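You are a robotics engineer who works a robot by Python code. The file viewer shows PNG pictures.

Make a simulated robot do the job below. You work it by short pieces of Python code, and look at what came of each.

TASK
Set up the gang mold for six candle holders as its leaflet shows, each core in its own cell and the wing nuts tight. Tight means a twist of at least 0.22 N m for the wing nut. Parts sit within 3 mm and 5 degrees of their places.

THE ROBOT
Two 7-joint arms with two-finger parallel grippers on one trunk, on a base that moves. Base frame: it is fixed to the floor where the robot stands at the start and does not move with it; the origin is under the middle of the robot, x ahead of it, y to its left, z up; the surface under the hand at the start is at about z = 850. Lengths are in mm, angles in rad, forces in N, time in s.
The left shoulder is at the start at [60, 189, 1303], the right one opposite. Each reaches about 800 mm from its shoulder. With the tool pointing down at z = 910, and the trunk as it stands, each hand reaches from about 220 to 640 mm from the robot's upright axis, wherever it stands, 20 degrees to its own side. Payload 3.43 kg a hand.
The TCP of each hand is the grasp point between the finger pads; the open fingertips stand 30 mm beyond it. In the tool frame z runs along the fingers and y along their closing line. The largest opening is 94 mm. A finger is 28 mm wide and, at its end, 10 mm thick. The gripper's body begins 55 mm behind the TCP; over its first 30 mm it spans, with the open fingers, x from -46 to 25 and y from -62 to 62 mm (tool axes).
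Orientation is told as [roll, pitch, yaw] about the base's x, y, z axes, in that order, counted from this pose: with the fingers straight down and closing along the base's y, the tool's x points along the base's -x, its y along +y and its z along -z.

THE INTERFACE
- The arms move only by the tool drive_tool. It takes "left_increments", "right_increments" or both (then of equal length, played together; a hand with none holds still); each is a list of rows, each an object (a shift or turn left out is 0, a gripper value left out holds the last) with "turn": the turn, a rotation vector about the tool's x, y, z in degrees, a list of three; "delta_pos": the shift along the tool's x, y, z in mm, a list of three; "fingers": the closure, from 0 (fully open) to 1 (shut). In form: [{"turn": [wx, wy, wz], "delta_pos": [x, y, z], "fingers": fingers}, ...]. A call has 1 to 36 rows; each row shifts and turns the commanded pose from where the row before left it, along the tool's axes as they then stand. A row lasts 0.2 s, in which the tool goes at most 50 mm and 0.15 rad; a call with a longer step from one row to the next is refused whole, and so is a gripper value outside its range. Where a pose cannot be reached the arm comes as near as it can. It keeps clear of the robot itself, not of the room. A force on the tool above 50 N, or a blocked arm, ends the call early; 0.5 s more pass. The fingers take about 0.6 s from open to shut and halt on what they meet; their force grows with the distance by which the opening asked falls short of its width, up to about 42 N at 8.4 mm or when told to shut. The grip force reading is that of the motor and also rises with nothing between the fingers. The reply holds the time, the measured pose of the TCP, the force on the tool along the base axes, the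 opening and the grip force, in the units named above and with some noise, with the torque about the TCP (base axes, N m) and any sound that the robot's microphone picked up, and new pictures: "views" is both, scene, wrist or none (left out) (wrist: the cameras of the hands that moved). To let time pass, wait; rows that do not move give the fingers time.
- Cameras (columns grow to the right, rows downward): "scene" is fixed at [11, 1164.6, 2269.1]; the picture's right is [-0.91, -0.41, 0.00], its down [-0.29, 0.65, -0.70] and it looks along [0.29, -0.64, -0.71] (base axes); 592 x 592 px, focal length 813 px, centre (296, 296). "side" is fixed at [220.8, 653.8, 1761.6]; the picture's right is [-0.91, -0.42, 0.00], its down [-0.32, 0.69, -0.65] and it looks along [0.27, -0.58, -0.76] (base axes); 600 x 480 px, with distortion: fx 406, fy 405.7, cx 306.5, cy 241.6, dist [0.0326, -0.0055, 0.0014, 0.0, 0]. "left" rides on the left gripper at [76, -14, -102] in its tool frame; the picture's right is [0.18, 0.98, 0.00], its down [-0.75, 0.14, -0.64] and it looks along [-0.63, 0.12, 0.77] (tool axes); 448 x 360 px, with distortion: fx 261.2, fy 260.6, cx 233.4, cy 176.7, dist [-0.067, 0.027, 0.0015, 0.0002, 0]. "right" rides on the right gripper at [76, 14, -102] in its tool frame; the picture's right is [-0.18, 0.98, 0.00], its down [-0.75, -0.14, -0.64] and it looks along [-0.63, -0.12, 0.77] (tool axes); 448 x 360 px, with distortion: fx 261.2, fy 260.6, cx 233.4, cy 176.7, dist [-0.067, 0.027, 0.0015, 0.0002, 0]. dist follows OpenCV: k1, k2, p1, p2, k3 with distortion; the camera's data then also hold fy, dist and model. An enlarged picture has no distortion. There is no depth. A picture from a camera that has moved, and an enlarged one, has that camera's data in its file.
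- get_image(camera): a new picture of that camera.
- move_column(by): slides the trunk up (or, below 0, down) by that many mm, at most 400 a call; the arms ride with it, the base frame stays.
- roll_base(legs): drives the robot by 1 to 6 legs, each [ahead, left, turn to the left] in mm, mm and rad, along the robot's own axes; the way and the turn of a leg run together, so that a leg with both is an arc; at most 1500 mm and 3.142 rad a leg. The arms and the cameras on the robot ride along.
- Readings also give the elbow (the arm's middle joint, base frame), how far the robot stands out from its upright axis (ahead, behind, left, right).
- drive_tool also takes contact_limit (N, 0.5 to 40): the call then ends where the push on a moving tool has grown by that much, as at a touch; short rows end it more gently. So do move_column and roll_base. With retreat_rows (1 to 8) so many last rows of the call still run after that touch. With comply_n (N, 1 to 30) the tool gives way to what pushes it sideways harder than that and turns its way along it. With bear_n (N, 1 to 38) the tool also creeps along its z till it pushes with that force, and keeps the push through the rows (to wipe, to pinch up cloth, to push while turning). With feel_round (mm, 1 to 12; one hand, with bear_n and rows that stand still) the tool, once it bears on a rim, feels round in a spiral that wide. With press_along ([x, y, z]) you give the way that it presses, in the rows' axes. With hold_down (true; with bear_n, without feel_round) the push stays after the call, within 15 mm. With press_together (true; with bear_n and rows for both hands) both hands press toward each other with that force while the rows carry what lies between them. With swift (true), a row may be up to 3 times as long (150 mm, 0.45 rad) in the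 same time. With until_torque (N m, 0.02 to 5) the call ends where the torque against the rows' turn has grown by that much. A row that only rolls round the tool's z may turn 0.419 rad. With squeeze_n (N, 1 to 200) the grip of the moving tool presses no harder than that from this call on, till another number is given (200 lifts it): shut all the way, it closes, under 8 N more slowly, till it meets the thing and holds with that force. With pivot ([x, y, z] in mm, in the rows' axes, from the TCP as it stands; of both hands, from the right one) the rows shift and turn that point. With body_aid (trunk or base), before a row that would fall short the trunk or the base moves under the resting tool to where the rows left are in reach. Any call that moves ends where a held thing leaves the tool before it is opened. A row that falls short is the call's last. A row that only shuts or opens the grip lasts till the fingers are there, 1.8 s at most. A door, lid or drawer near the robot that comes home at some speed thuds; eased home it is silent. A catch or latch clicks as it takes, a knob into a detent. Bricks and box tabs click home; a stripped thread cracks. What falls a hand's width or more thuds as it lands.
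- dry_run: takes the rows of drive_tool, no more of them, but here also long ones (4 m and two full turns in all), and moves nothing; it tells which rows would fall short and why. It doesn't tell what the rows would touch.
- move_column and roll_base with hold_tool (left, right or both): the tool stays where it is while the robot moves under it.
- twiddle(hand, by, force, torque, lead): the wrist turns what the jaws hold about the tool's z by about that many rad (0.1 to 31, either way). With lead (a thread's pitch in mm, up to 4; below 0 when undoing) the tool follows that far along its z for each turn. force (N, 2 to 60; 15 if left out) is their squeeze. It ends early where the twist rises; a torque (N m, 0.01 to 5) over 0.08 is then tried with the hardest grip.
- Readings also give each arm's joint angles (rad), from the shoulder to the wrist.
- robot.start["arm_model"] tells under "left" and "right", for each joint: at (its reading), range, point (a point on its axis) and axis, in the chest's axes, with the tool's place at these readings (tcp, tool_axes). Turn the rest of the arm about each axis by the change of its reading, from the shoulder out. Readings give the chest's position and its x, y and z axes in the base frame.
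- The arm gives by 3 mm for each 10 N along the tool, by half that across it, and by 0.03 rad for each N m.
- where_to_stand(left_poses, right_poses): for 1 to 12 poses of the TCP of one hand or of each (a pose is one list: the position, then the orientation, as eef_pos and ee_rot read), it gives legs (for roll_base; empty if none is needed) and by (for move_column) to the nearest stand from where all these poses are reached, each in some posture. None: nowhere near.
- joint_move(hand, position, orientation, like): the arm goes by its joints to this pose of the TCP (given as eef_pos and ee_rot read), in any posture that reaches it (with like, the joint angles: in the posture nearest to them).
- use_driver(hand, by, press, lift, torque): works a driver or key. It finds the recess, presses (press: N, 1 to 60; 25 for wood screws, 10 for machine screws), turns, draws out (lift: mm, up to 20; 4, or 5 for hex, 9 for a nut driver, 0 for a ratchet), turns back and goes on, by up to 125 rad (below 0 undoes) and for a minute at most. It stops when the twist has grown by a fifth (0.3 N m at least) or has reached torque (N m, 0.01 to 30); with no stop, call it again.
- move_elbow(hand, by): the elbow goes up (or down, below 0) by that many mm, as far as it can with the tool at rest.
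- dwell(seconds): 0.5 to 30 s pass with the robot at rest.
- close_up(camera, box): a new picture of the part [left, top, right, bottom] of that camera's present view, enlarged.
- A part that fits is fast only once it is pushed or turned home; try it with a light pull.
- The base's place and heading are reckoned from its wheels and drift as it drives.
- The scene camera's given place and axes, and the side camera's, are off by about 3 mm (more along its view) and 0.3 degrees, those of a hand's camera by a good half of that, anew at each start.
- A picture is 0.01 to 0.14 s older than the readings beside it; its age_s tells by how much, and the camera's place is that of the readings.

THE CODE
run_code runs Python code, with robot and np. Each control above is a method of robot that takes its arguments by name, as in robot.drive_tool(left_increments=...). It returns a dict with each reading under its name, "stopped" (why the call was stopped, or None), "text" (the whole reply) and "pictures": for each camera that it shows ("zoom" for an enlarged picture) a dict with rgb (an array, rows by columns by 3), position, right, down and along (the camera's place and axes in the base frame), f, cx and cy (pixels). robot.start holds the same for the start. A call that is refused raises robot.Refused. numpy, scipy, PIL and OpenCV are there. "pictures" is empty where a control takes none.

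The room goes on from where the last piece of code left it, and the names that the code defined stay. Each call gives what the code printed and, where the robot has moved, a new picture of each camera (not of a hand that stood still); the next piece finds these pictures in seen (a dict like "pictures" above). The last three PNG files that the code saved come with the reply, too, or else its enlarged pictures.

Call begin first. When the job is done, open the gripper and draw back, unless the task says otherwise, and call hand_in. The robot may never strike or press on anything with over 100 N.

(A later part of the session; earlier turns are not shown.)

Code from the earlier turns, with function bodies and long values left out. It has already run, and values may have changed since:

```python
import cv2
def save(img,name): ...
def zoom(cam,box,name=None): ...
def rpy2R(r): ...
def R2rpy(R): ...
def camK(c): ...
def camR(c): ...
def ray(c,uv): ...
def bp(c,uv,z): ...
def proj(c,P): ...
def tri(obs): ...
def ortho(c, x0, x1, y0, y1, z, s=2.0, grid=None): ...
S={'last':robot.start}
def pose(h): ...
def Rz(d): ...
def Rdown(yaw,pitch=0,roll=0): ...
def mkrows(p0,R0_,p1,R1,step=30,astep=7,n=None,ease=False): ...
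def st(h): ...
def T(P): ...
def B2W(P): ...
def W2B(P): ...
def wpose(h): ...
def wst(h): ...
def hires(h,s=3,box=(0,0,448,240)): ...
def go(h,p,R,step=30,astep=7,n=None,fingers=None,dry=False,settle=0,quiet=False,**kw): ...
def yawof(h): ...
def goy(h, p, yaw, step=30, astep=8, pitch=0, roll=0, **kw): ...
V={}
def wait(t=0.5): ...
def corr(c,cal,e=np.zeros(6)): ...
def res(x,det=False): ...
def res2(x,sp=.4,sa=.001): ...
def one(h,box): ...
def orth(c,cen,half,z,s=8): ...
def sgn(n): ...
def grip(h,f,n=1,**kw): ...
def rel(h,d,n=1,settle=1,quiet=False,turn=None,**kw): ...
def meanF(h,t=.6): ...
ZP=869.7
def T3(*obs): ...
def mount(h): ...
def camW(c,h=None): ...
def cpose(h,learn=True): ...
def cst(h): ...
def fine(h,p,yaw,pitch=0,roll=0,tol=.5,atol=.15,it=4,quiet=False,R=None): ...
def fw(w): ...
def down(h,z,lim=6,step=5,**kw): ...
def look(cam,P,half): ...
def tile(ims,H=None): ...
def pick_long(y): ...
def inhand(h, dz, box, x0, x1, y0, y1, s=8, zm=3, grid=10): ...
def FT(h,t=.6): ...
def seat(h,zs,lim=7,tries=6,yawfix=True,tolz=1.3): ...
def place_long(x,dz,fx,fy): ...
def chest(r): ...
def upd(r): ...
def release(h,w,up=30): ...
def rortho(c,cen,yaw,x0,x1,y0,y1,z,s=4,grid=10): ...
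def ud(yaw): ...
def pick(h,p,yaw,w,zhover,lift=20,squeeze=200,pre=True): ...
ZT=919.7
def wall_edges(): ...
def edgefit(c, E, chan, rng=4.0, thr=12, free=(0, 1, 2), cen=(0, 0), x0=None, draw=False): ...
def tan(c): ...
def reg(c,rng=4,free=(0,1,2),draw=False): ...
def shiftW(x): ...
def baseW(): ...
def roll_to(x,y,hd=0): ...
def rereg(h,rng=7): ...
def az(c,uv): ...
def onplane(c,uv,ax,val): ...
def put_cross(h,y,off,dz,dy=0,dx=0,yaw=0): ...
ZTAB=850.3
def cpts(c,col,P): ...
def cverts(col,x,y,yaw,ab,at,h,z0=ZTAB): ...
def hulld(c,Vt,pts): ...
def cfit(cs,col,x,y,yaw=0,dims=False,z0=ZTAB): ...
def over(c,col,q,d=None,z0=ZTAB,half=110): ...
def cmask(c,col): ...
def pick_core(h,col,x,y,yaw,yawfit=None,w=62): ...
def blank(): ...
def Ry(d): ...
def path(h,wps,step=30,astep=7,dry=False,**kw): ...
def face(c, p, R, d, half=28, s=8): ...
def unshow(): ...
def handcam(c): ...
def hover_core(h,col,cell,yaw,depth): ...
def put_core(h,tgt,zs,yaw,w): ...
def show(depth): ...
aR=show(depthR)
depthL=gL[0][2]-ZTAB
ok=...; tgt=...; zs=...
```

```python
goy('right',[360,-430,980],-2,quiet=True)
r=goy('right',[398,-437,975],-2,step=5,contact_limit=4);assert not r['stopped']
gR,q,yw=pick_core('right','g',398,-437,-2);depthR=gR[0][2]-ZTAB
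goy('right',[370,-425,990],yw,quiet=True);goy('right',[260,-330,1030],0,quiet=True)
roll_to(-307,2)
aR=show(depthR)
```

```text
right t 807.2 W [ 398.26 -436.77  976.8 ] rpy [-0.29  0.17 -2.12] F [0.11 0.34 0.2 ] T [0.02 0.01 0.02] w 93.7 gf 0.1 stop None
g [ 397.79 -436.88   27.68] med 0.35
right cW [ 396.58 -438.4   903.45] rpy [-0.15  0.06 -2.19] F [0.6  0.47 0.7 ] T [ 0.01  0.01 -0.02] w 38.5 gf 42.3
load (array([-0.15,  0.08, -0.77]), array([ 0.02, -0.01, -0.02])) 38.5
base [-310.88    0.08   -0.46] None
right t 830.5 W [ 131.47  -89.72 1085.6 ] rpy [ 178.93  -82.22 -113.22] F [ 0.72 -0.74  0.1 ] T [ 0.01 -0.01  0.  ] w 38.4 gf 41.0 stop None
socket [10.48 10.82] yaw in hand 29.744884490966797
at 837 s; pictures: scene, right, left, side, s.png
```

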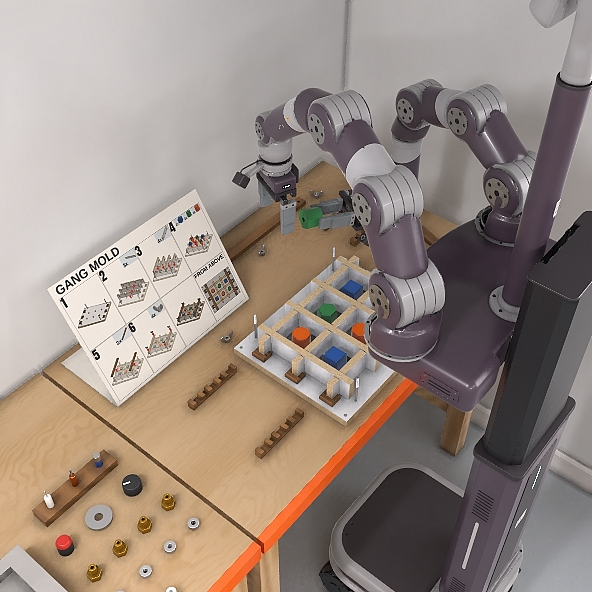

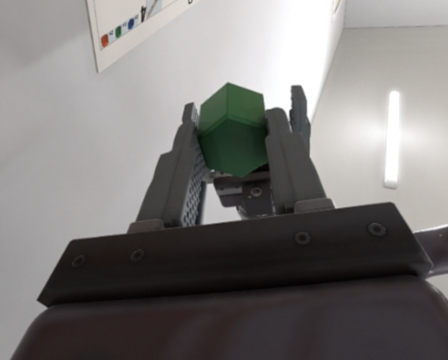

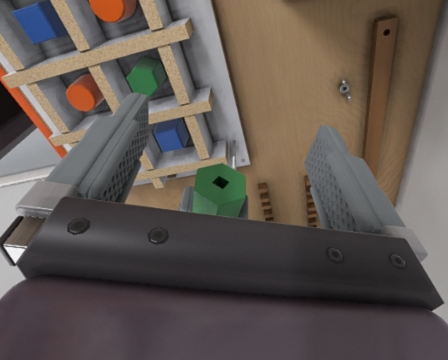

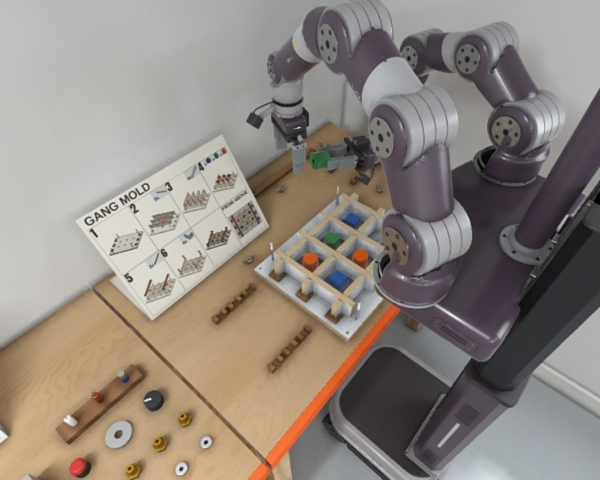

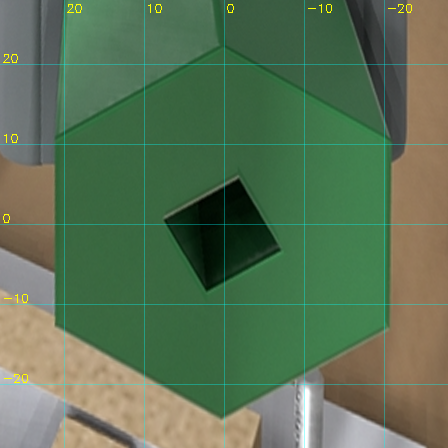

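```python
unshow()
roll_to(-372,2)
goy('left',[-50,100,1090],0,quiet=True);wait();c=hires('left',2);x_=reg(c,7);shiftW(x_*[.7,.7,1,0])
goy('left',[-60,380,1100],0,quiet=True)
tgt,zs,q=hover_core('right','g',[-47.7,-95.4],-29.9,depthR)
ok=put_core('right',tgt,zs,-29.9,46);print(ok,zs)
```

```text
right t 847.6 W [ 131.11 -185.77 1051.9 ] rpy [0.11 0.06 0.28] F [ 1.19 -0.19 -0.1 ] T [0.04 0.01 0.  ] w 38.4 gf 40.5 stop None
[-0.012, 0.639, 0.319, 1.784, 0.009, 0.398, -0.007]
base [-370.38    0.93   -0.23] None
reg [-0.54  0.99  0.19  0.  ] (100, 156) 0.1
reg [ 2.05  0.84 -0.03  0.  ] (48, 76) 0.1
g [ -0.94   1.4  -29.27] med 4.34
target [-45.58 -96.22   0.  ] now [-46.79 -94.92 982.94]
right cW [-46.78 -96.28 939.21] rpy [  0.3    0.03 -29.91] F [-0.32  4.68  3.7 ] T [ 0.22 -0.02  0.05] w 38.4 gf 40.9
STOP stopped in row 4 (right hand): the force
0 p [-46.26 -96.65 937.41] rpy [  0.74   0.24 -29.72] dF [ 0.26 -0.5  -0.43] dT [-0.02 -0.04 -0.01]
STOP stopped in row 5 (right hand): the force
1 p [-47.44 -96.02 936.48] rpy [  0.58   0.14 -29.54] dF [ 0.63  2.04 -2.84] dT [ 0.07 -0.05 -0.01]
STOP stopped in row 11 (right hand): the forc
2 p [-48.91 -95.35 927.7 ] rpy [  0.7    0.4  -29.61] dF [-0.53  0.92 -2.54] dT [ 0.02  0.05 -0.04]
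STOP stopped in row 5 (right hand): the force
3 p [-48.24 -95.69 928.59] rpy [  0.52   0.14 -29.65] dF [-0.5   0.82 -1.03] dT [-0.05 -0.02 -0.05]
STOP stopped in row 3 (right hand): the force
4 p [-48.43 -95.9  928.33] rpy [  0.26   0.09 -29.73] dF [ 0.46 -2.34 -2.88] dT [-0.17 -0.03 -0.04]
STOP stopped in row 3 (right hand): the force
5 p [-48.02 -95.   928.37] rpy [  0.55   0.16 -29.6 ] dF [-0.53  1.06 -2.75] dT [-0.01  0.02 -0.03]
False 922.8597876299527
at 887 s; pictures: scene, right, left, side, a.png
```

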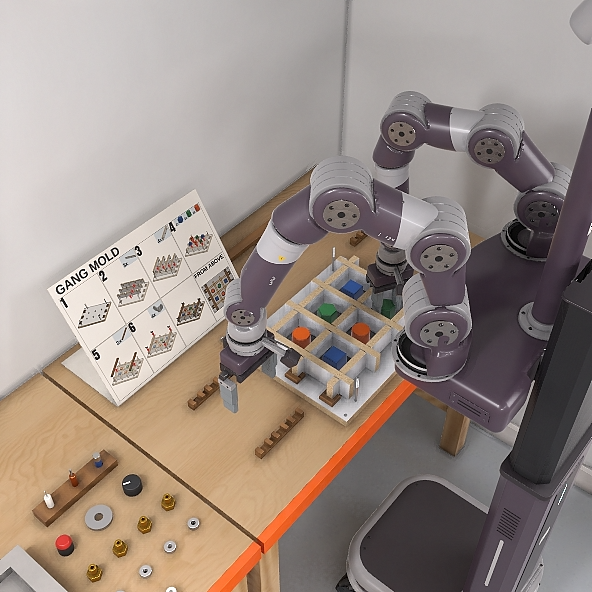

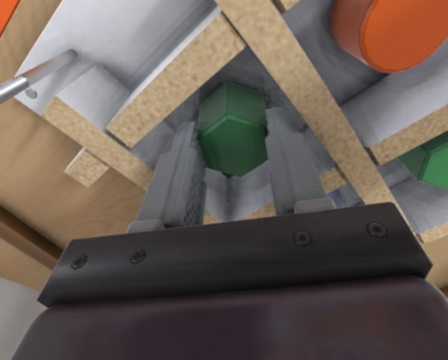

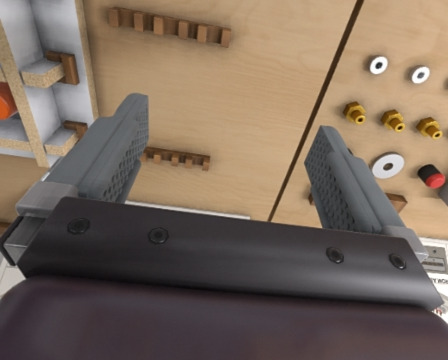

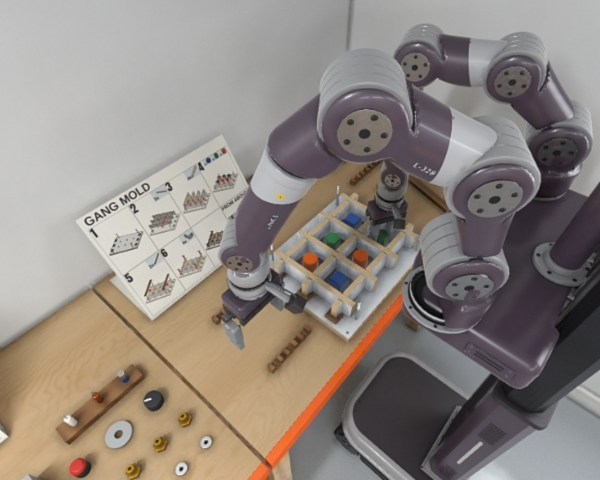

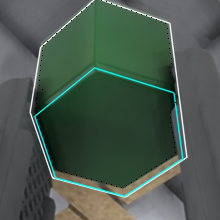

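```python
release('right',45,up=50)
goy('right',[-60,-30,1070],0,fingers=0,quiet=True);wait();c=hires('right',3);V['R14']=c
x_=reg(c,free=(0,1,2,3))
CELLS=[('o',47.7,95.4),('g',47.7,0),('b',47.7,-95.4),('b',-47.7,95.4),('o',-47.7,0),('g',-47.7,-95.4)]
goy('right',[40,-110,1070],90,quiet=True);wait();c2=hires('right',3);V['R15']=c2
x2_=reg(c2,free=(0,1,2,3))
def adj(c,x):
    d=dict(c);M=Rz(x[2]);d['position']=(c['position']-[x[0],x[1],x[3]])@M
    for k in ('right','down','along'): d[k]=c[k]@M
    return d
save(np.vstack([ortho(adj(c,x_),-100,100,-150,150,909.2,2.6,47.7),ortho(adj(c2,x2_),-100,100,-150,150,909.2,2.6,47.7)]),'a.png')
```

```text
right t 892.4 W [-48.58 -95.91 979.8 ] rpy [  0.06   0.29 -29.53] F [ 0.12 -0.07  0.2 ] T [-0.   -0.02  0.01] w 45.3 gf 0.1 stop None
reg [ 1.45  1.54 -0.07  0.44] (133, 183) 0.1
reg [ 1.53 -0.93 -0.18  2.12] (118, 129) 0.1
at 898 s; pictures: scene, right, side, a.png
```

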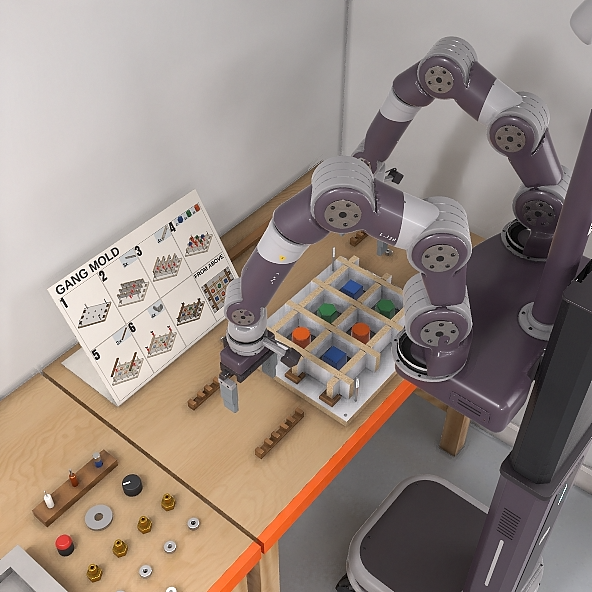

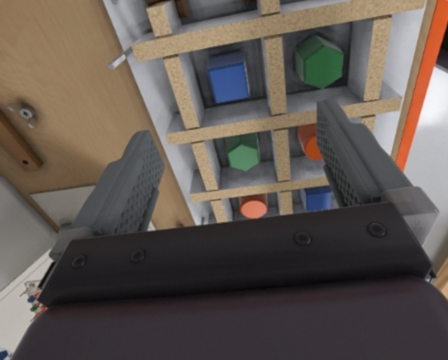

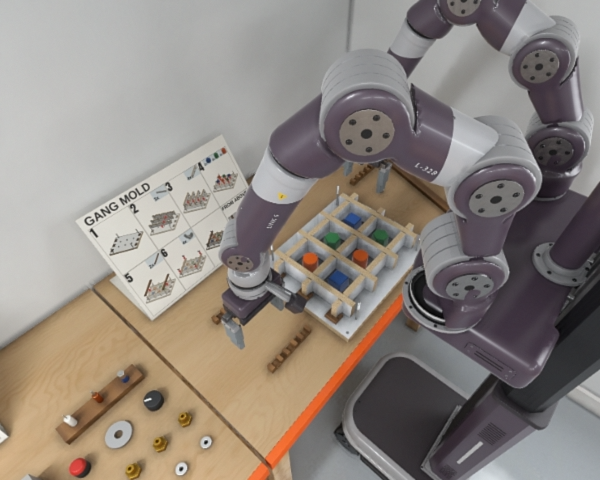

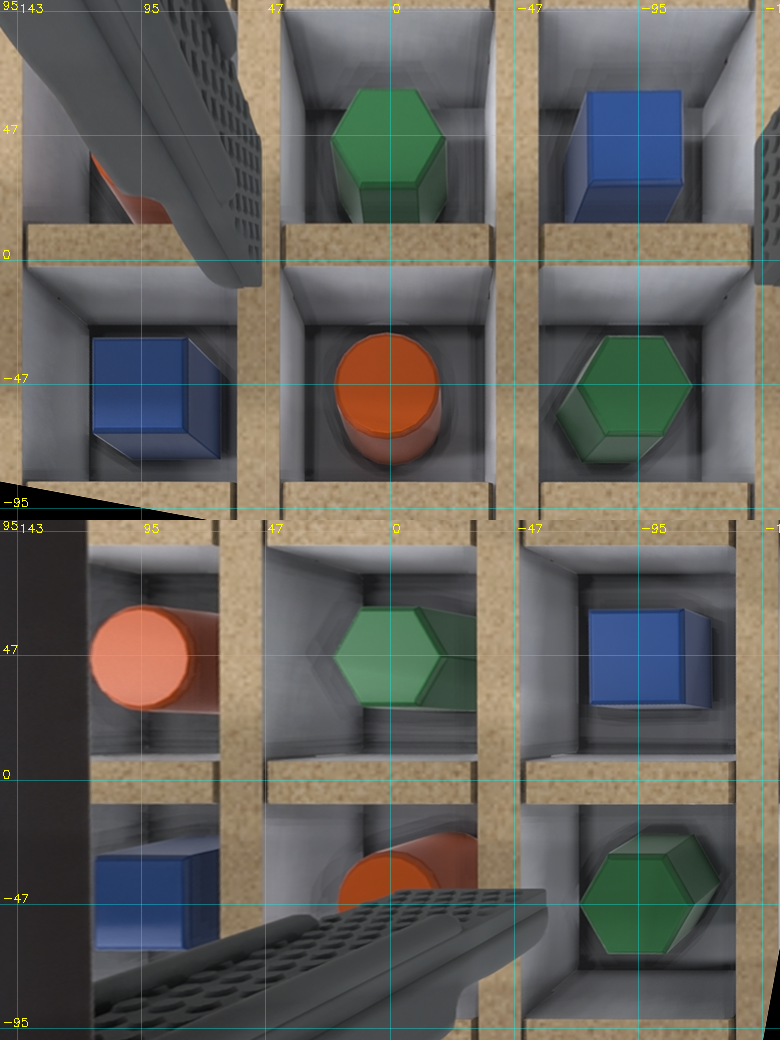

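```python
shiftW([1,.3,-.1])
ZB=865.0
h1=bp(V['R5'],[622,494],ZB);h2=bp(V['R6'],[304,218],ZB);print(h1,h2,np.linalg.norm(h2-h1))
bc=(h1+h2)/2;byaw=np.degrees(np.arctan2(*(h2-h1)[[1,0]]));print(bc,byaw)
goy('right',np.r_[(bc-95*ud(byaw))[:2],1075],byaw,fingers=fw(50),quiet=True);wait();c=hires('right',3,(150,0,310,230));V['R16']=c
save(rortho(c,bc,byaw,-165,165,-25,25,ZB,4).transpose(1,0,2),'a.png')
```

```text
[-146.3  -354.39  865.  ] [ 124.02 -438.57  865.  ] 283.1313913677178
[ -11.14 -396.48  865.  ] -17.29696723331724
at 902 s; pictures: scene, right, side, a.png
```

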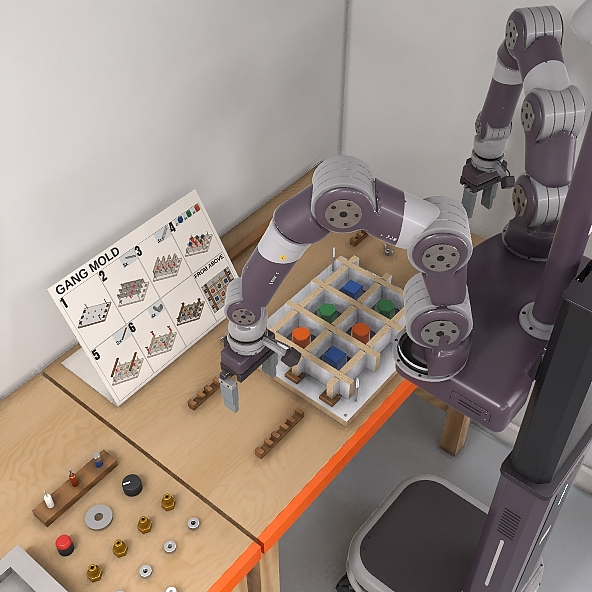

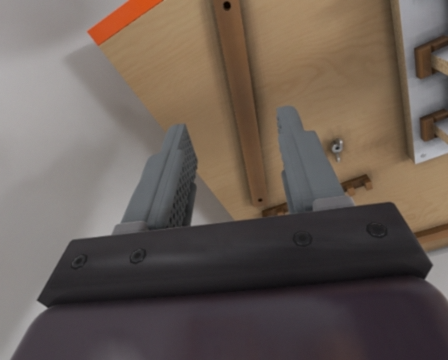

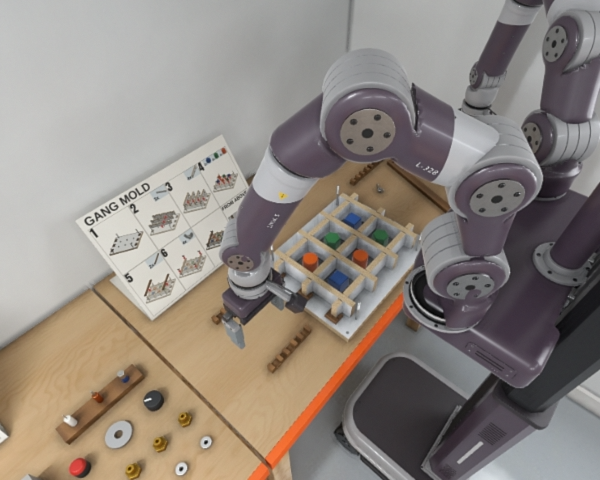

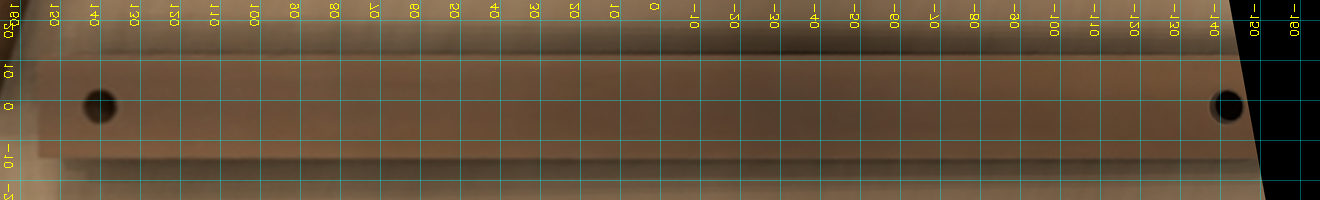

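```python
def pick_low(h,p,yaw,w,zh=915,back=1.5,squeeze=200,lift=20):
    goy(h,[p[0],p[1],zh],yaw,fingers=fw(w),quiet=True);fine(h,[p[0],p[1],zh],yaw,it=2,atol=.25,quiet=True)
    r=down(h,888,lim=4);assert not r['stopped']
    fine(h,[p[0],p[1],888],yaw,it=2,atol=.25,tol=.7,quiet=True)
    r=down(h,877,lim=3,step=1);zt=cpose(h)[0][2];print('touch',zt)
    rel(h,[0,0,back],quiet=True)
    upd(robot.drive_tool(**{h+'_increments':[{'fingers':1.0}]+[{'delta_pos':[0,0,0]}]*3},squeeze_n=squeeze));cst(h)
    g=cpose(h)
    r=rel(h,[0,0,lift],n=max(2,int(lift/3)),contact_limit=10,quiet=True);assert not r['stopped']
    print('load',FT(h),S['last'][h+'_width'])
    return g,zt
bc2=bc-.8*ud(byaw)-1.6*ud(byaw+90)
g,zt=pick_low('right',bc2,byaw,44)
offb=(g[0]-bc2)@ud(byaw);dB=g[0][2]-ZTAB;print(offb,dB)
goy('right',[g[0][0],g[0][1],1010],byaw,step=20,quiet=True);goy('right',[offb,-144.3,1010],0,step=20,astep=4,quiet=True)
down('right',947+dB+6);fine('right',[offb,-144.3,947+dB+4],0,atol=.2)
goy('left',[0,200,1115],-90,fingers=fw(5),quiet=True);goy('left',[0,15,1115],-90,step=20,quiet=True);wait()
c=hires('left',3,(0,60,448,240));V['t']=c;save(c['rgb'],'a.png')
```

```text
STOP stopped in row 11 (right hand): the forc
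touch 880.1461999748476
right cW [ -13.56 -397.17  881.68] rpy [ -0.07   0.25 -17.26] F [-0.25  0.55  0.1 ] T [-0.02 -0.05 -0.02] w 25.1 gf 41.9
load (array([-0.13, -0.13, -0.67]), array([0.  , 0.03, 0.  ])) 25.1
-1.2911039098497006 31.385967838552574
right cW [  -1.45 -143.33  982.56] rpy [-0.32 -0.06 -0.16] F [ 0.54 -0.48 -1.6 ] T [-0.03  0.01  0.01] w 25.1 gf 42.1
at 932 s; pictures: scene, right, left, side, a.png
```

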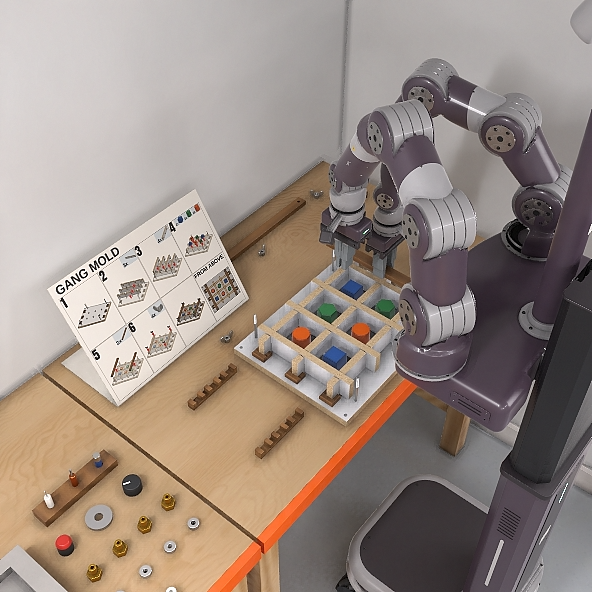

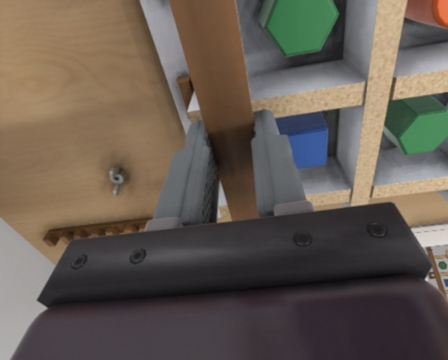

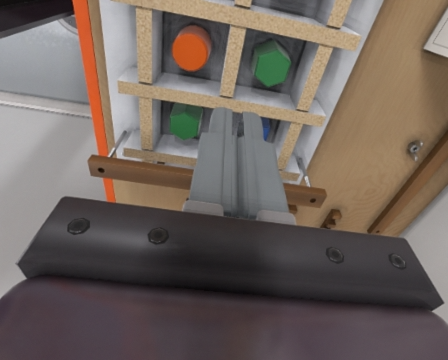

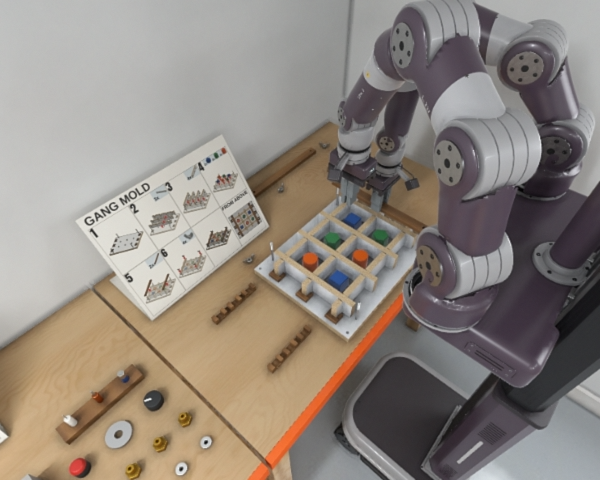

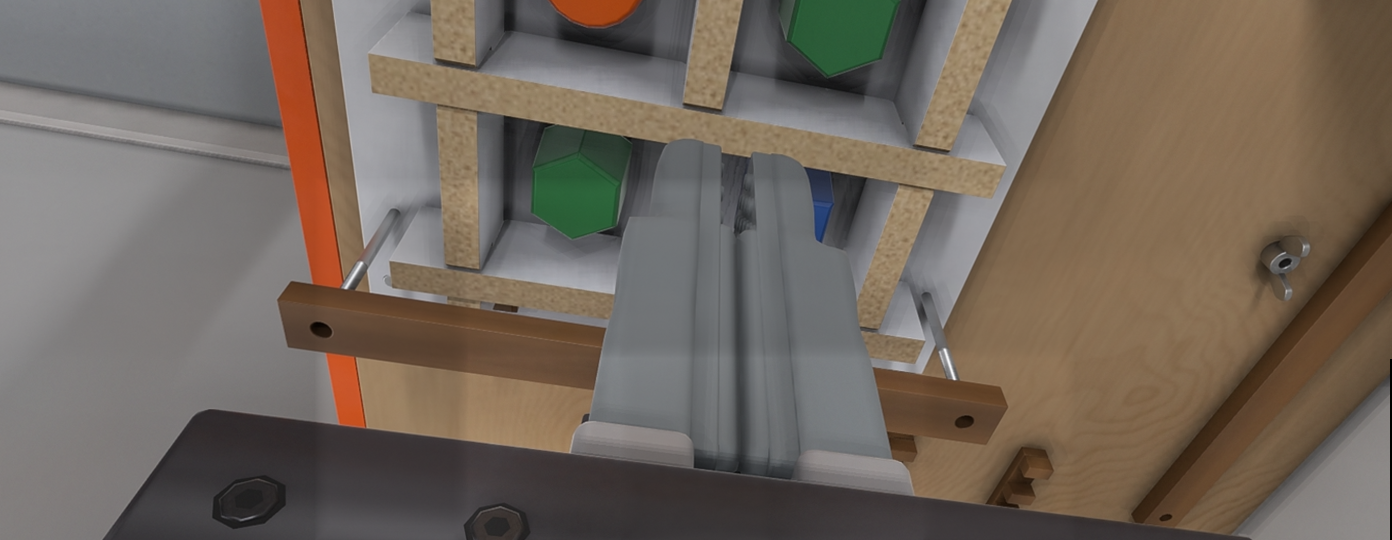

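```python
def darkc(c,uv,r=16):
    x0,y0=int(uv[0])-r,int(uv[1])-r;g=cv2.GaussianBlur(c['rgb'][y0:y0+2*r,x0:x0+2*r].astype(np.float32).sum(2),(0,0),.7)
    m=(g<.72*np.median(g)).astype(np.uint8);k=max(cv2.findContours(m,cv2.RETR_EXTERNAL,cv2.CHAIN_APPROX_NONE)[0],key=cv2.contourArea)
    M=cv2.moments(cv2.convexHull(k));return np.array([x0+M['m10']/M['m00'],y0+M['m01']/M['m00']])
def barcheck(h,hc,ys,dB,save_=True):
    wait();c=hires(hc,3,(0,0,448,240));x=reg(c,free=(0,1,2,3));c=adj(c,x);V['t']=c
    p,R=cpose(h);zt=p[2]-dB+14.7;out=[];ims=[]
    for sx in (-1,1):
        uv=darkc(c,proj(c,[sx*141.3,ys,zt]),20);P=bp(c,uv,zt);out.append(P[:2]-[sx*141.3,ys])
        im=c['rgb'].copy()
        for Q in ([sx*141.3,ys,ZP],[sx*141.3,ys,930],[sx*141.3,ys,zt]): cv2.drawMarker(im,tuple(np.round(proj(c,Q)).astype(int)),(0,255,0),cv2.MARKER_CROSS,5,1)
        m=proj(c,[sx*141.3,ys,925]).astype(int);ims.append(cv2.resize(im[max(0,m[1]-90):m[1]+90,max(0,m[0]-80):m[0]+80],None,fx=2,fy=2,interpolation=cv2.INTER_CUBIC))
    save(tile(ims),'a.png');out=np.array(out)
    print('hole - stud',out.ravel(),'mean',out.mean(0),'yaw',np.degrees((out[1,1]-out[0,1])/282.6));return out
o=barcheck('right','left',-143.6,dB)
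```

```text
reg [-0.96  0.33  0.06  0.34] (95, 109) 0.08
hole - stud [-0.4   1.46 -0.77 -0.45] mean [-0.58  0.51] yaw -0.3867357031588574
at 932 s; pictures: scene, side, a.png
```

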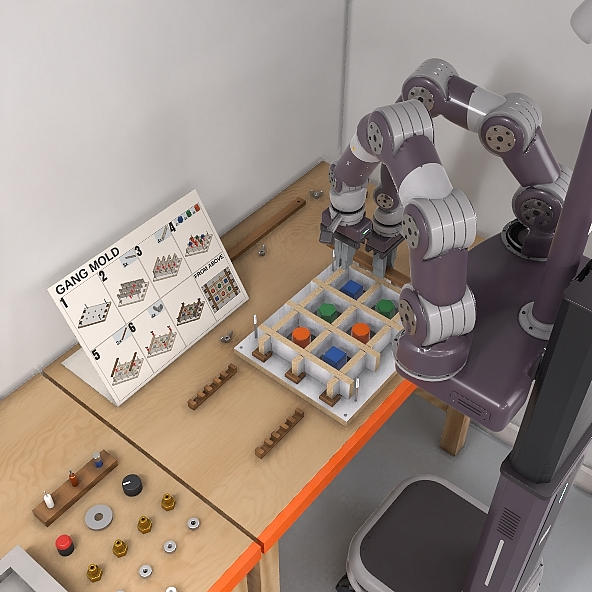

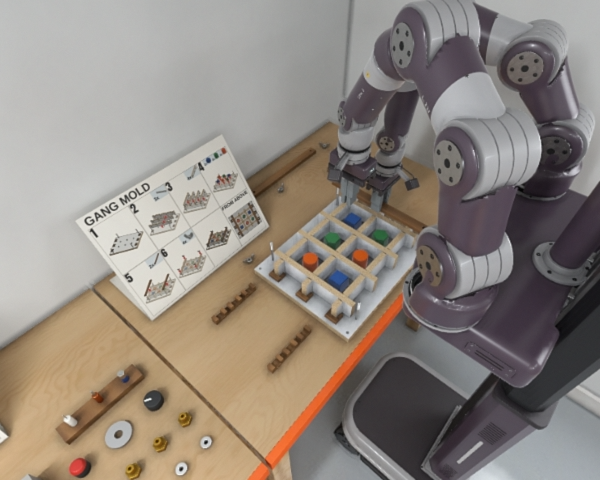

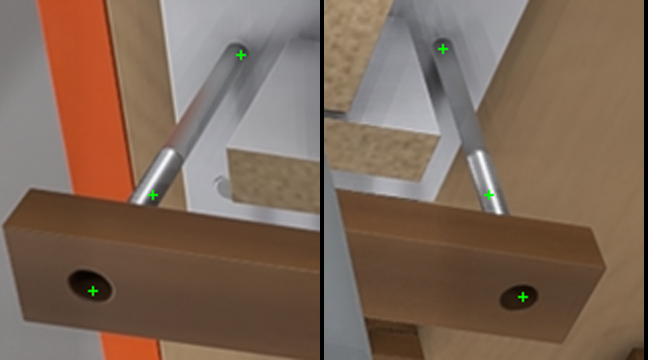

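```python
rel('right',[0,-.5,-1],turn=[.2,.25,.15],settle=2,quiet=True);cst('right')
zs=ZT+dB;F0,T0=FT('right')
r=down('right',zs-3,lim=5,step=1);cst('right');F,Tq=FT('right');print(F-F0,Tq-T0,zs)
z=look('left',[-141,-143,935],30);z2=look('left',[141,-143,935],30);save(tile([z['rgb'],z2['rgb']]),'a.png')
```

```text
right cW [  -1.74 -143.29  981.37] rpy [-0.21 -0.01  0.24] F [-0.06 -0.95 -1.6 ] T [ 0.03  0.05 -0.02] w 25.1 gf 41.9
STOP stopped in row 34 (right hand): the forc
right cW [  -2.94 -143.45  949.8 ] rpy [-0.06  0.23  0.32] F [ 1.63 -0.29 -0.3 ] T [ 0.01  0.09 -0.03] w 25.1 gf 42.4
[ 0.66 -0.18  0.83] [0.02 0.05 0.02] 951.0859678385526
at 943 s; pictures: scene, right, side, a.png
```

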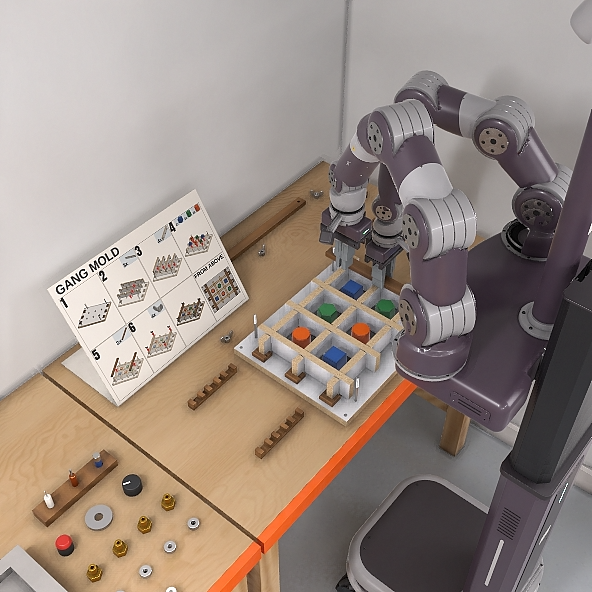

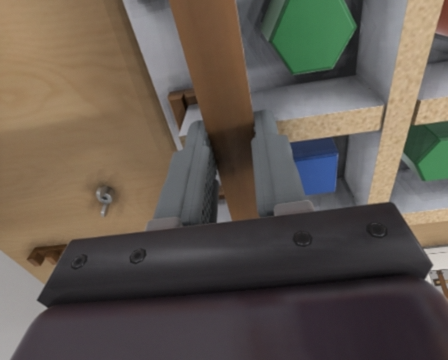

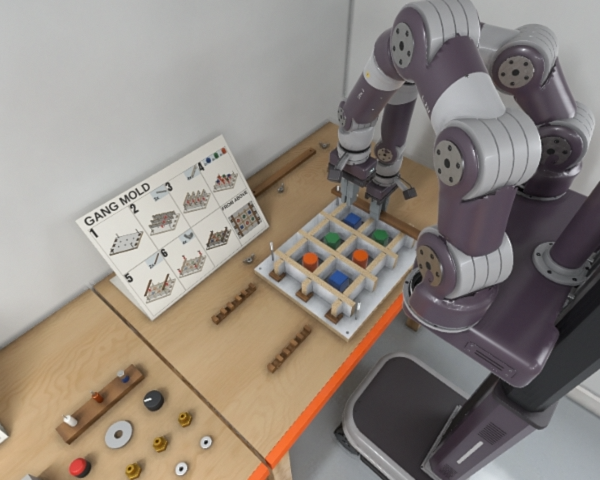

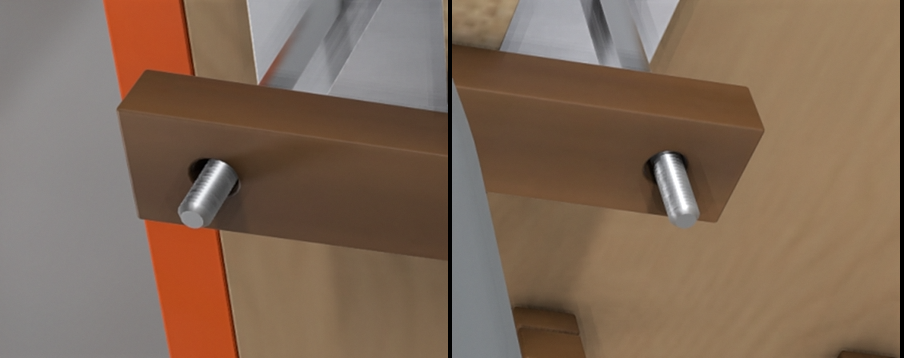

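```python
rel('right',[1,0,0],quiet=True);release('right',40,up=50)
goy('left',[-30,250,1115],-60,fingers=0,quiet=True);goy('left',[-130,440,1100],0,quiet=True)
goy('right',[20,-180,1060],0,fingers=0,quiet=True)
roll_to(-185,2)
goy('right',[335,-160,1030],0,quiet=True);wait();c=hires('right',3,(80,40,420,180));V['R17']=c
h1=bp(c,darkc(c,proj(c,[383.8,-20.2,ZB]),24),ZB);h2=bp(c,darkc(c,proj(c,[383.8,-303,ZB]),24),ZB);print(h1,h2,np.linalg.norm(h2-h1))
bc=(h1+h2)/2;byaw=np.degrees(np.arctan2(*(h2-h1)[[1,0]]));print(bc,byaw)
save(rortho(c,bc,byaw,-165,165,-25,25,ZB,4).transpose(1,0,2),'a.png')
```

```text
right t 947.6 W [  -2.61 -141.57 1001.5 ] rpy [-0.06  0.11  0.07] F [0.7  0.09 0.2 ] T [-0.01  0.02 -0.01] w 40.2 gf 0.0 stop None
base [-184.58   -0.58   -0.78] None
[384.24 -21.8  865.  ] [ 384.78 -304.9   865.  ] 283.1041521876011
[ 384.51 -163.35  865.  ] -89.88983179231543
at 959 s; pictures: scene, right, left, side, a.png
```

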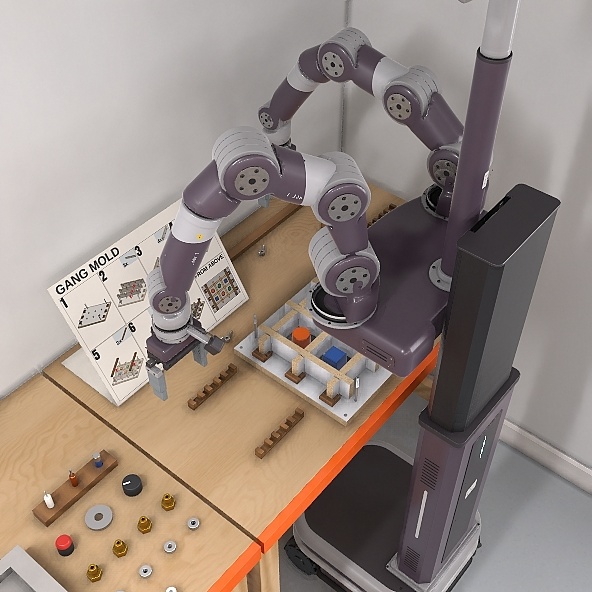

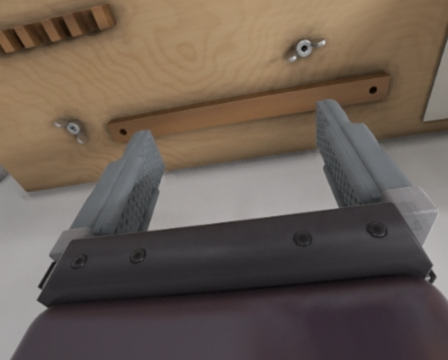

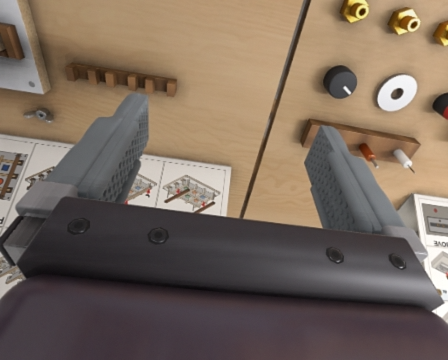

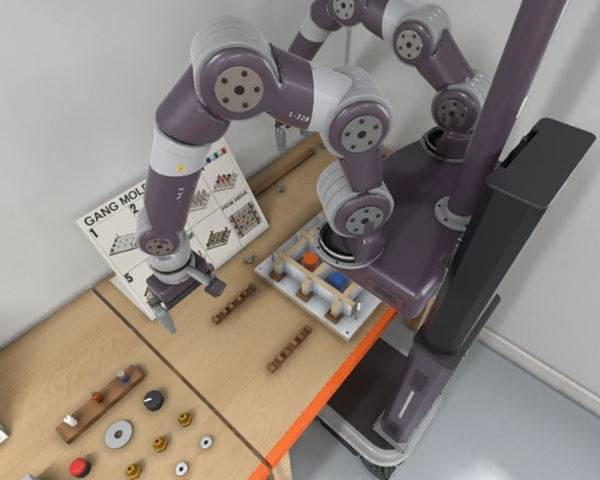

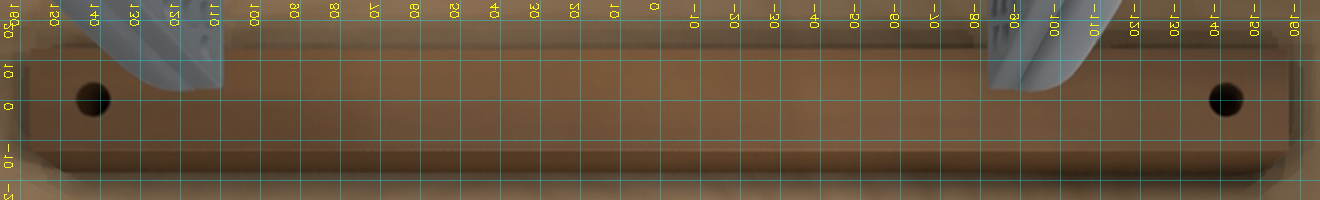

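```python
goy('right',[340,-163,960],-90,fingers=fw(42),quiet=True)
r=goy('right',[384,-163,940],-90,step=6,contact_limit=4,quiet=True);assert not r['stopped']
g,zt=pick_low('right',bc,byaw,42)
offb=(g[0]-bc)@ud(byaw);dB=g[0][2]-zt+30;print(offb,dB)
goy('right',[370,-163,985],-90,step=20,quiet=True);goy('right',[290,-163,1025],-90,step=20,quiet=True)
goy('right',[230,-150,1025],0,step=20,astep=5,quiet=True)
roll_to(-372,2)
goy('left',[-20,120,1090],0,quiet=True);wait();c=hires('left',2);x_=reg(c,7);shiftW(x_*[.8,.8,1,0])
goy('left',[0,400,1115],-90,fingers=fw(5),quiet=True)
goy('right',[offb,143,1015],0,step=20,quiet=True)
down('right',947+dB+6);fine('right',[offb+.8,142.8,947+dB+4],0,atol=.2)
goy('left',[0,300,1115],-90,step=20,quiet=True);wait()
c=hires('left',3,(0,0,448,240));V['t']=c
def plate_edges():
    E=[]
    for s in (-1,1):
        for t in np.linspace(-150,150,60): E.append([t,s*198.8,ZP,0,s])
        for t in np.linspace(-190,190,76): E.append([s*158.8,t,ZP,s,0])
    return np.array(E)
def regplate(c,free=(0,1,2),draw=False):
    f=c['rgb'].astype(np.float32);x,n,e=edgefit(c,plate_edges(),(f[...,2]-f[...,0])+.3*f[...,2],4,free=free,draw=draw);print('regplate',x,n,round(e,2));return x
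regplate(c,draw=True);regplate(c,(0,1,2,3));save(S['dbg'][:620],'a.png')
```

```text
STOP stopped in row 11 (right hand): the forc
touch 880.0288438092126
right cW [ 384.87 -160.92  880.99] rpy [ -0.16   0.04 -89.74] F [-0.48  1.01  1.5 ] T [-0.32 -0.   -0.11] w 25.0 gf 41.9
load (array([ 0.04,  0.05, -0.82]), array([ 0.  , -0.01,  0.  ])) 25.0
-2.4167284040584405 30.95859081383287
Traceback (most recent call last):
  File "code85", line 5, in <module>
    goy('right',[370,-163,985],-90,step=20,quiet=True);goy('right',[290,-163,1025],-90,step=20,quiet=True)
    ~~~^^^^^^^^^^^^^^^^^^^^^^^^^^^^^^^^^^^^^^^^^^^^^^^
  File "code12", line 28, in goy
    if r['stopped'] and 'contact_limit' not in kw: raise RuntimeError('stopped: '+str(r['stopped']))
                                                   ^^^^^^^^^^^^^^^^^^^^^^^^^^^^^^^^^^^^^^^^^^^^^^^^^
RuntimeError: stopped: stopped in row 6 (right hand): the held thing left the tool; the commanded pose is now the measured one
at 978 s; pictures: scene, right, side
```

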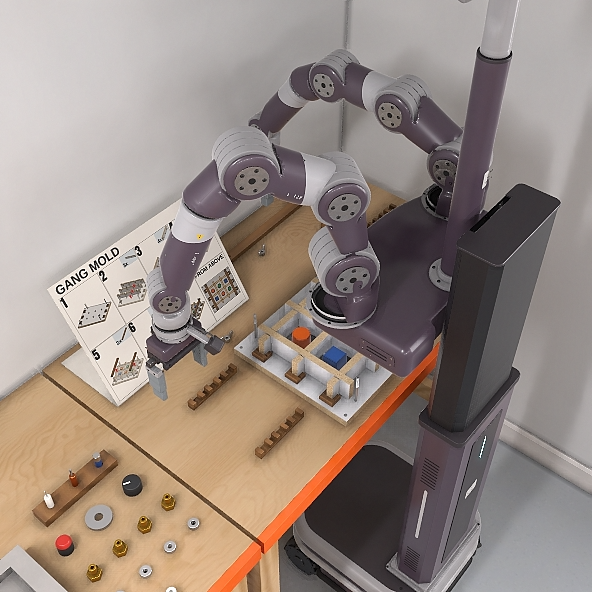

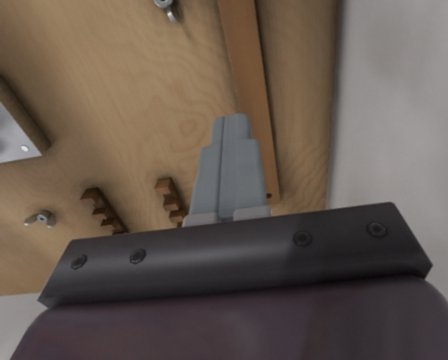

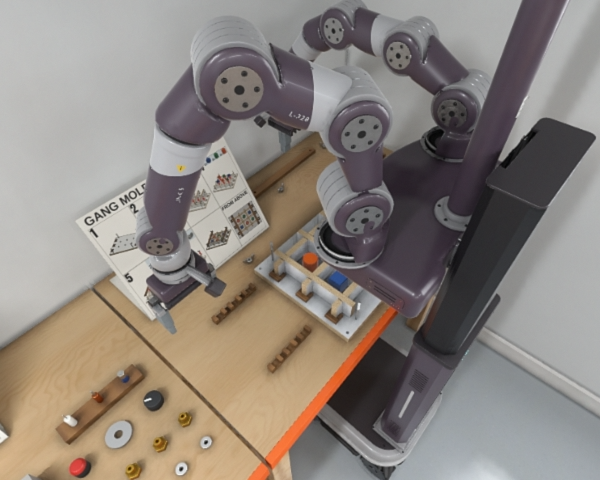

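```python
print(S['last']['text'])
goy('right',[335,-160,1030],0,fingers=0,quiet=True);wait();c=hires('right');V['R18']=c;save(c['rgb'][:640],'a.png')
```

```text
t: 978.3
left_eef_pos: [596.8, 375.7, 1098.3]
left_ee_rot: [0.003, 0.001, -0.265]
left_wrist_force: [-0.4, -0.3, 0.2]
left_torque: [0.0, -0.02, 0.01]
left_width: 94.1
left_grip_force: 0.0
left_joint angles: [0.956, 0.126, 0.742, 1.841, -0.005, 0.431, -0.942]
left_elbow: [481.5, 284.6, 1536.0]
right_eef_pos: [737.8, -288.3, 983.3]
right_ee_rot: [0.006, -0.003, -1.83]
right_wrist_force: [-0.4, 0.4, 0.8]
right_torque: [-0.01, 0.0, -0.01]
right_width: 0.0
right_grip_force: 31.5
right_joint angles: [-0.063, 1.073, 0.244, 1.168, -0.003, 0.649, 1.62]
right_elbow: [546.2, -242.9, 1380.1]
right joints allow a turn about the tool's z of: [1.396, -4.538]
trunk travel left (down, up): [-873.0, 117.0]
robot x, y, heading: [244.7, 13.2, -0.277]
stands out: [605.0, 261.0, 504.0, 257.0]
chest position: [247.5, 14.7, 1301.7]
chest axes: [[0.9622, -0.2724, -0.0019], [0.2724, 0.9622, -0.0008], [0.0021, 0.0002, 1.0]]
stopped in row 6 (right hand): the held thing left the tool; the commanded pose is now the measured one
at 982 s; pictures: scene, right, side, a.png
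```

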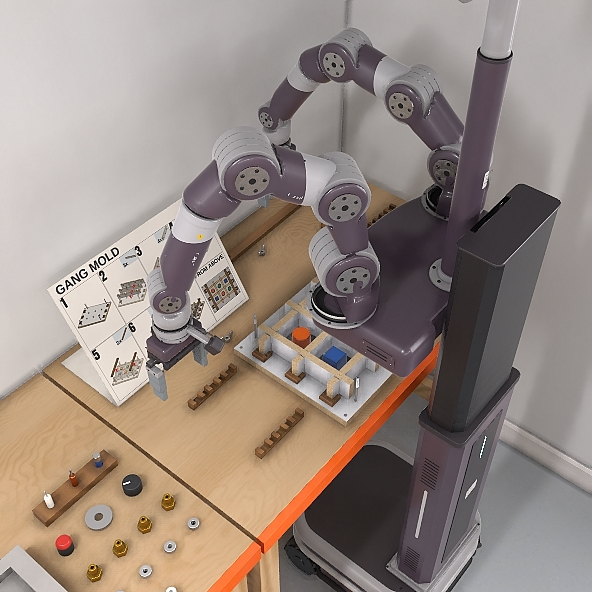

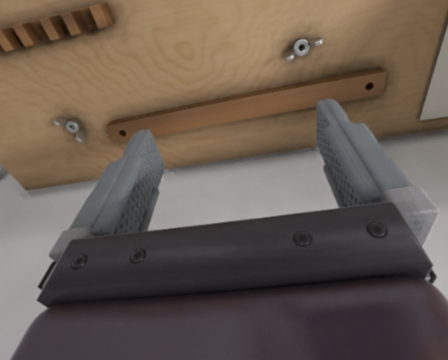

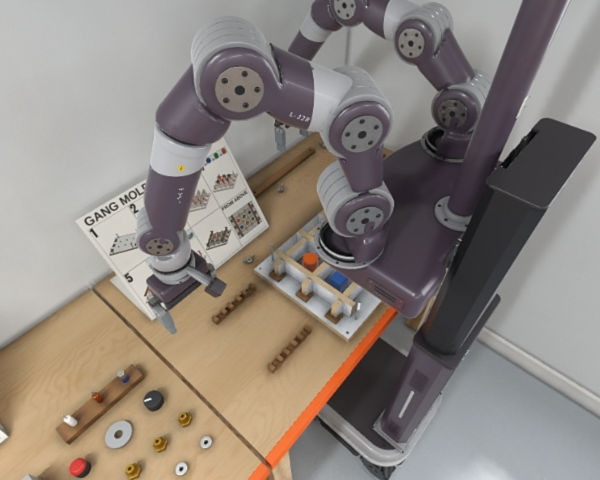

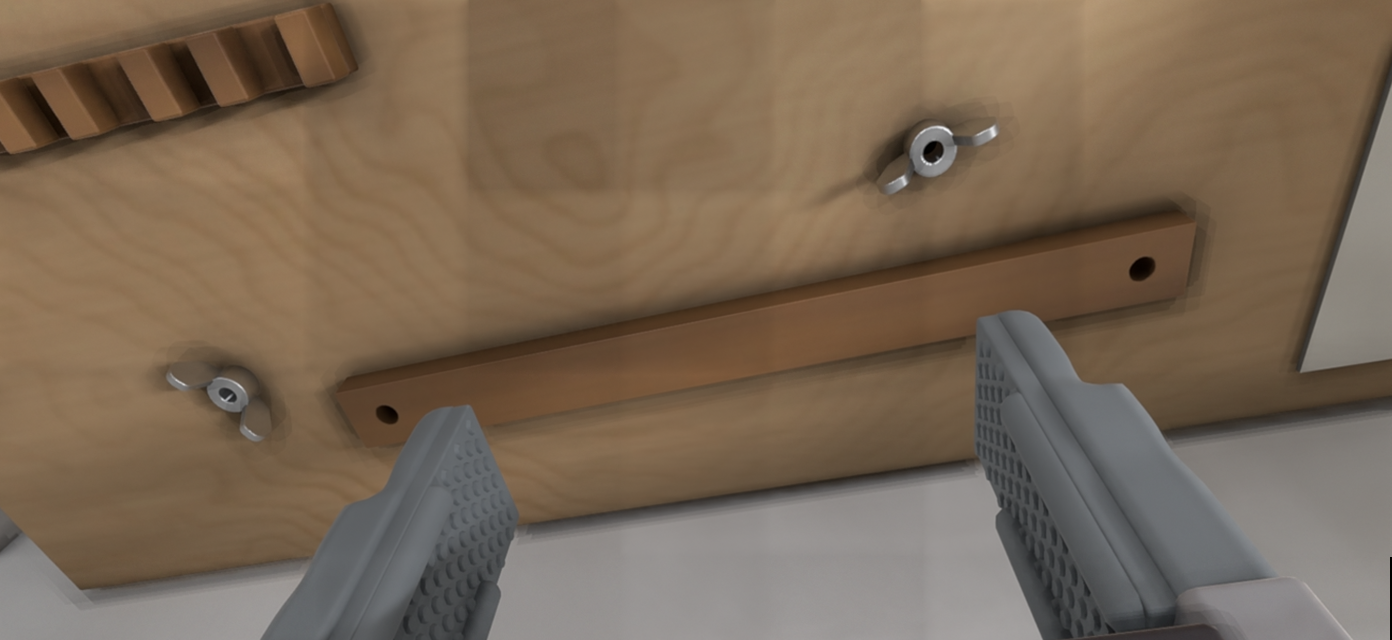

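```python
c=V['R18']
h1=bp(c,darkc(c,(1142,268),24),ZB);h2=bp(c,darkc(c,(387,413),24),ZB);print(h1,h2,np.linalg.norm(h2-h1))
bc=(h1+h2)/2;byaw=np.degrees(np.arctan2(*(h2-h1)[[1,0]]));print(bc,byaw)
goy('right',[340,-163,960],-90,fingers=fw(42),quiet=True)
r=goy('right',[bc[0],bc[1],940],byaw,step=6,contact_limit=4,quiet=True);assert not r['stopped']
g,zt=pick_low('right',bc,byaw,42,back=1.0,squeeze=20,lift=6)
offb=(g[0]-bc)@ud(byaw);dB=g[0][2]-zt+30;print(offb,dB)
def barfit(h,dB):
    c=handcam(hires(h,3,(160,0,309,120)));f=c['rgb'].astype(np.float32)
    E=np.array([[t,s*12.9,14.7-dB,0,s] for s in (-1,1) for t in np.linspace(-75,-20,30)])
    ch=(f[...,0]-f[...,1])/(f.sum(2)+1)*900
    x,n,e=edgefit(c,E,ch,3,thr=6,free=(1,2,3),draw=True);print('bar in hand',x,n,round(e,2));return c
ims=[]
for i in range(3):
    c=barfit('right',dB);ims.append(S['dbg']);wait(4)
save(tile(ims),'a.png')
```

```text
[381.43 -22.01 865.  ] [ 388.31 -305.3   865.  ] 283.3785588814817
[ 384.87 -163.65  865.  ] -88.60938302156737
STOP stopped in row 11 (right hand): the forc
touch 879.1058359423624
right cW [ 386.44 -162.4   881.53] rpy [ -0.1   -0.09 -88.68] F [-0.21  0.77 -0.2 ] T [-0.02 -0.04 -0.03] w 25.5 gf 20.2
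load (array([-0.17,  0.14, -0.76]), array([-0.01,  0.02,  0.01])) 25.5
-1.2177071494229568 32.424283102267964
bar in hand [ 0.    0.55  0.06 -2.18] (0, 55) 0.09
bar in hand [ 0.    0.54  0.08 -2.23] (0, 55) 0.1
bar in hand [ 0.    0.55  0.06 -2.16] (0, 53) 0.1
at 1010 s; pictures: scene, right, side, a.png
```

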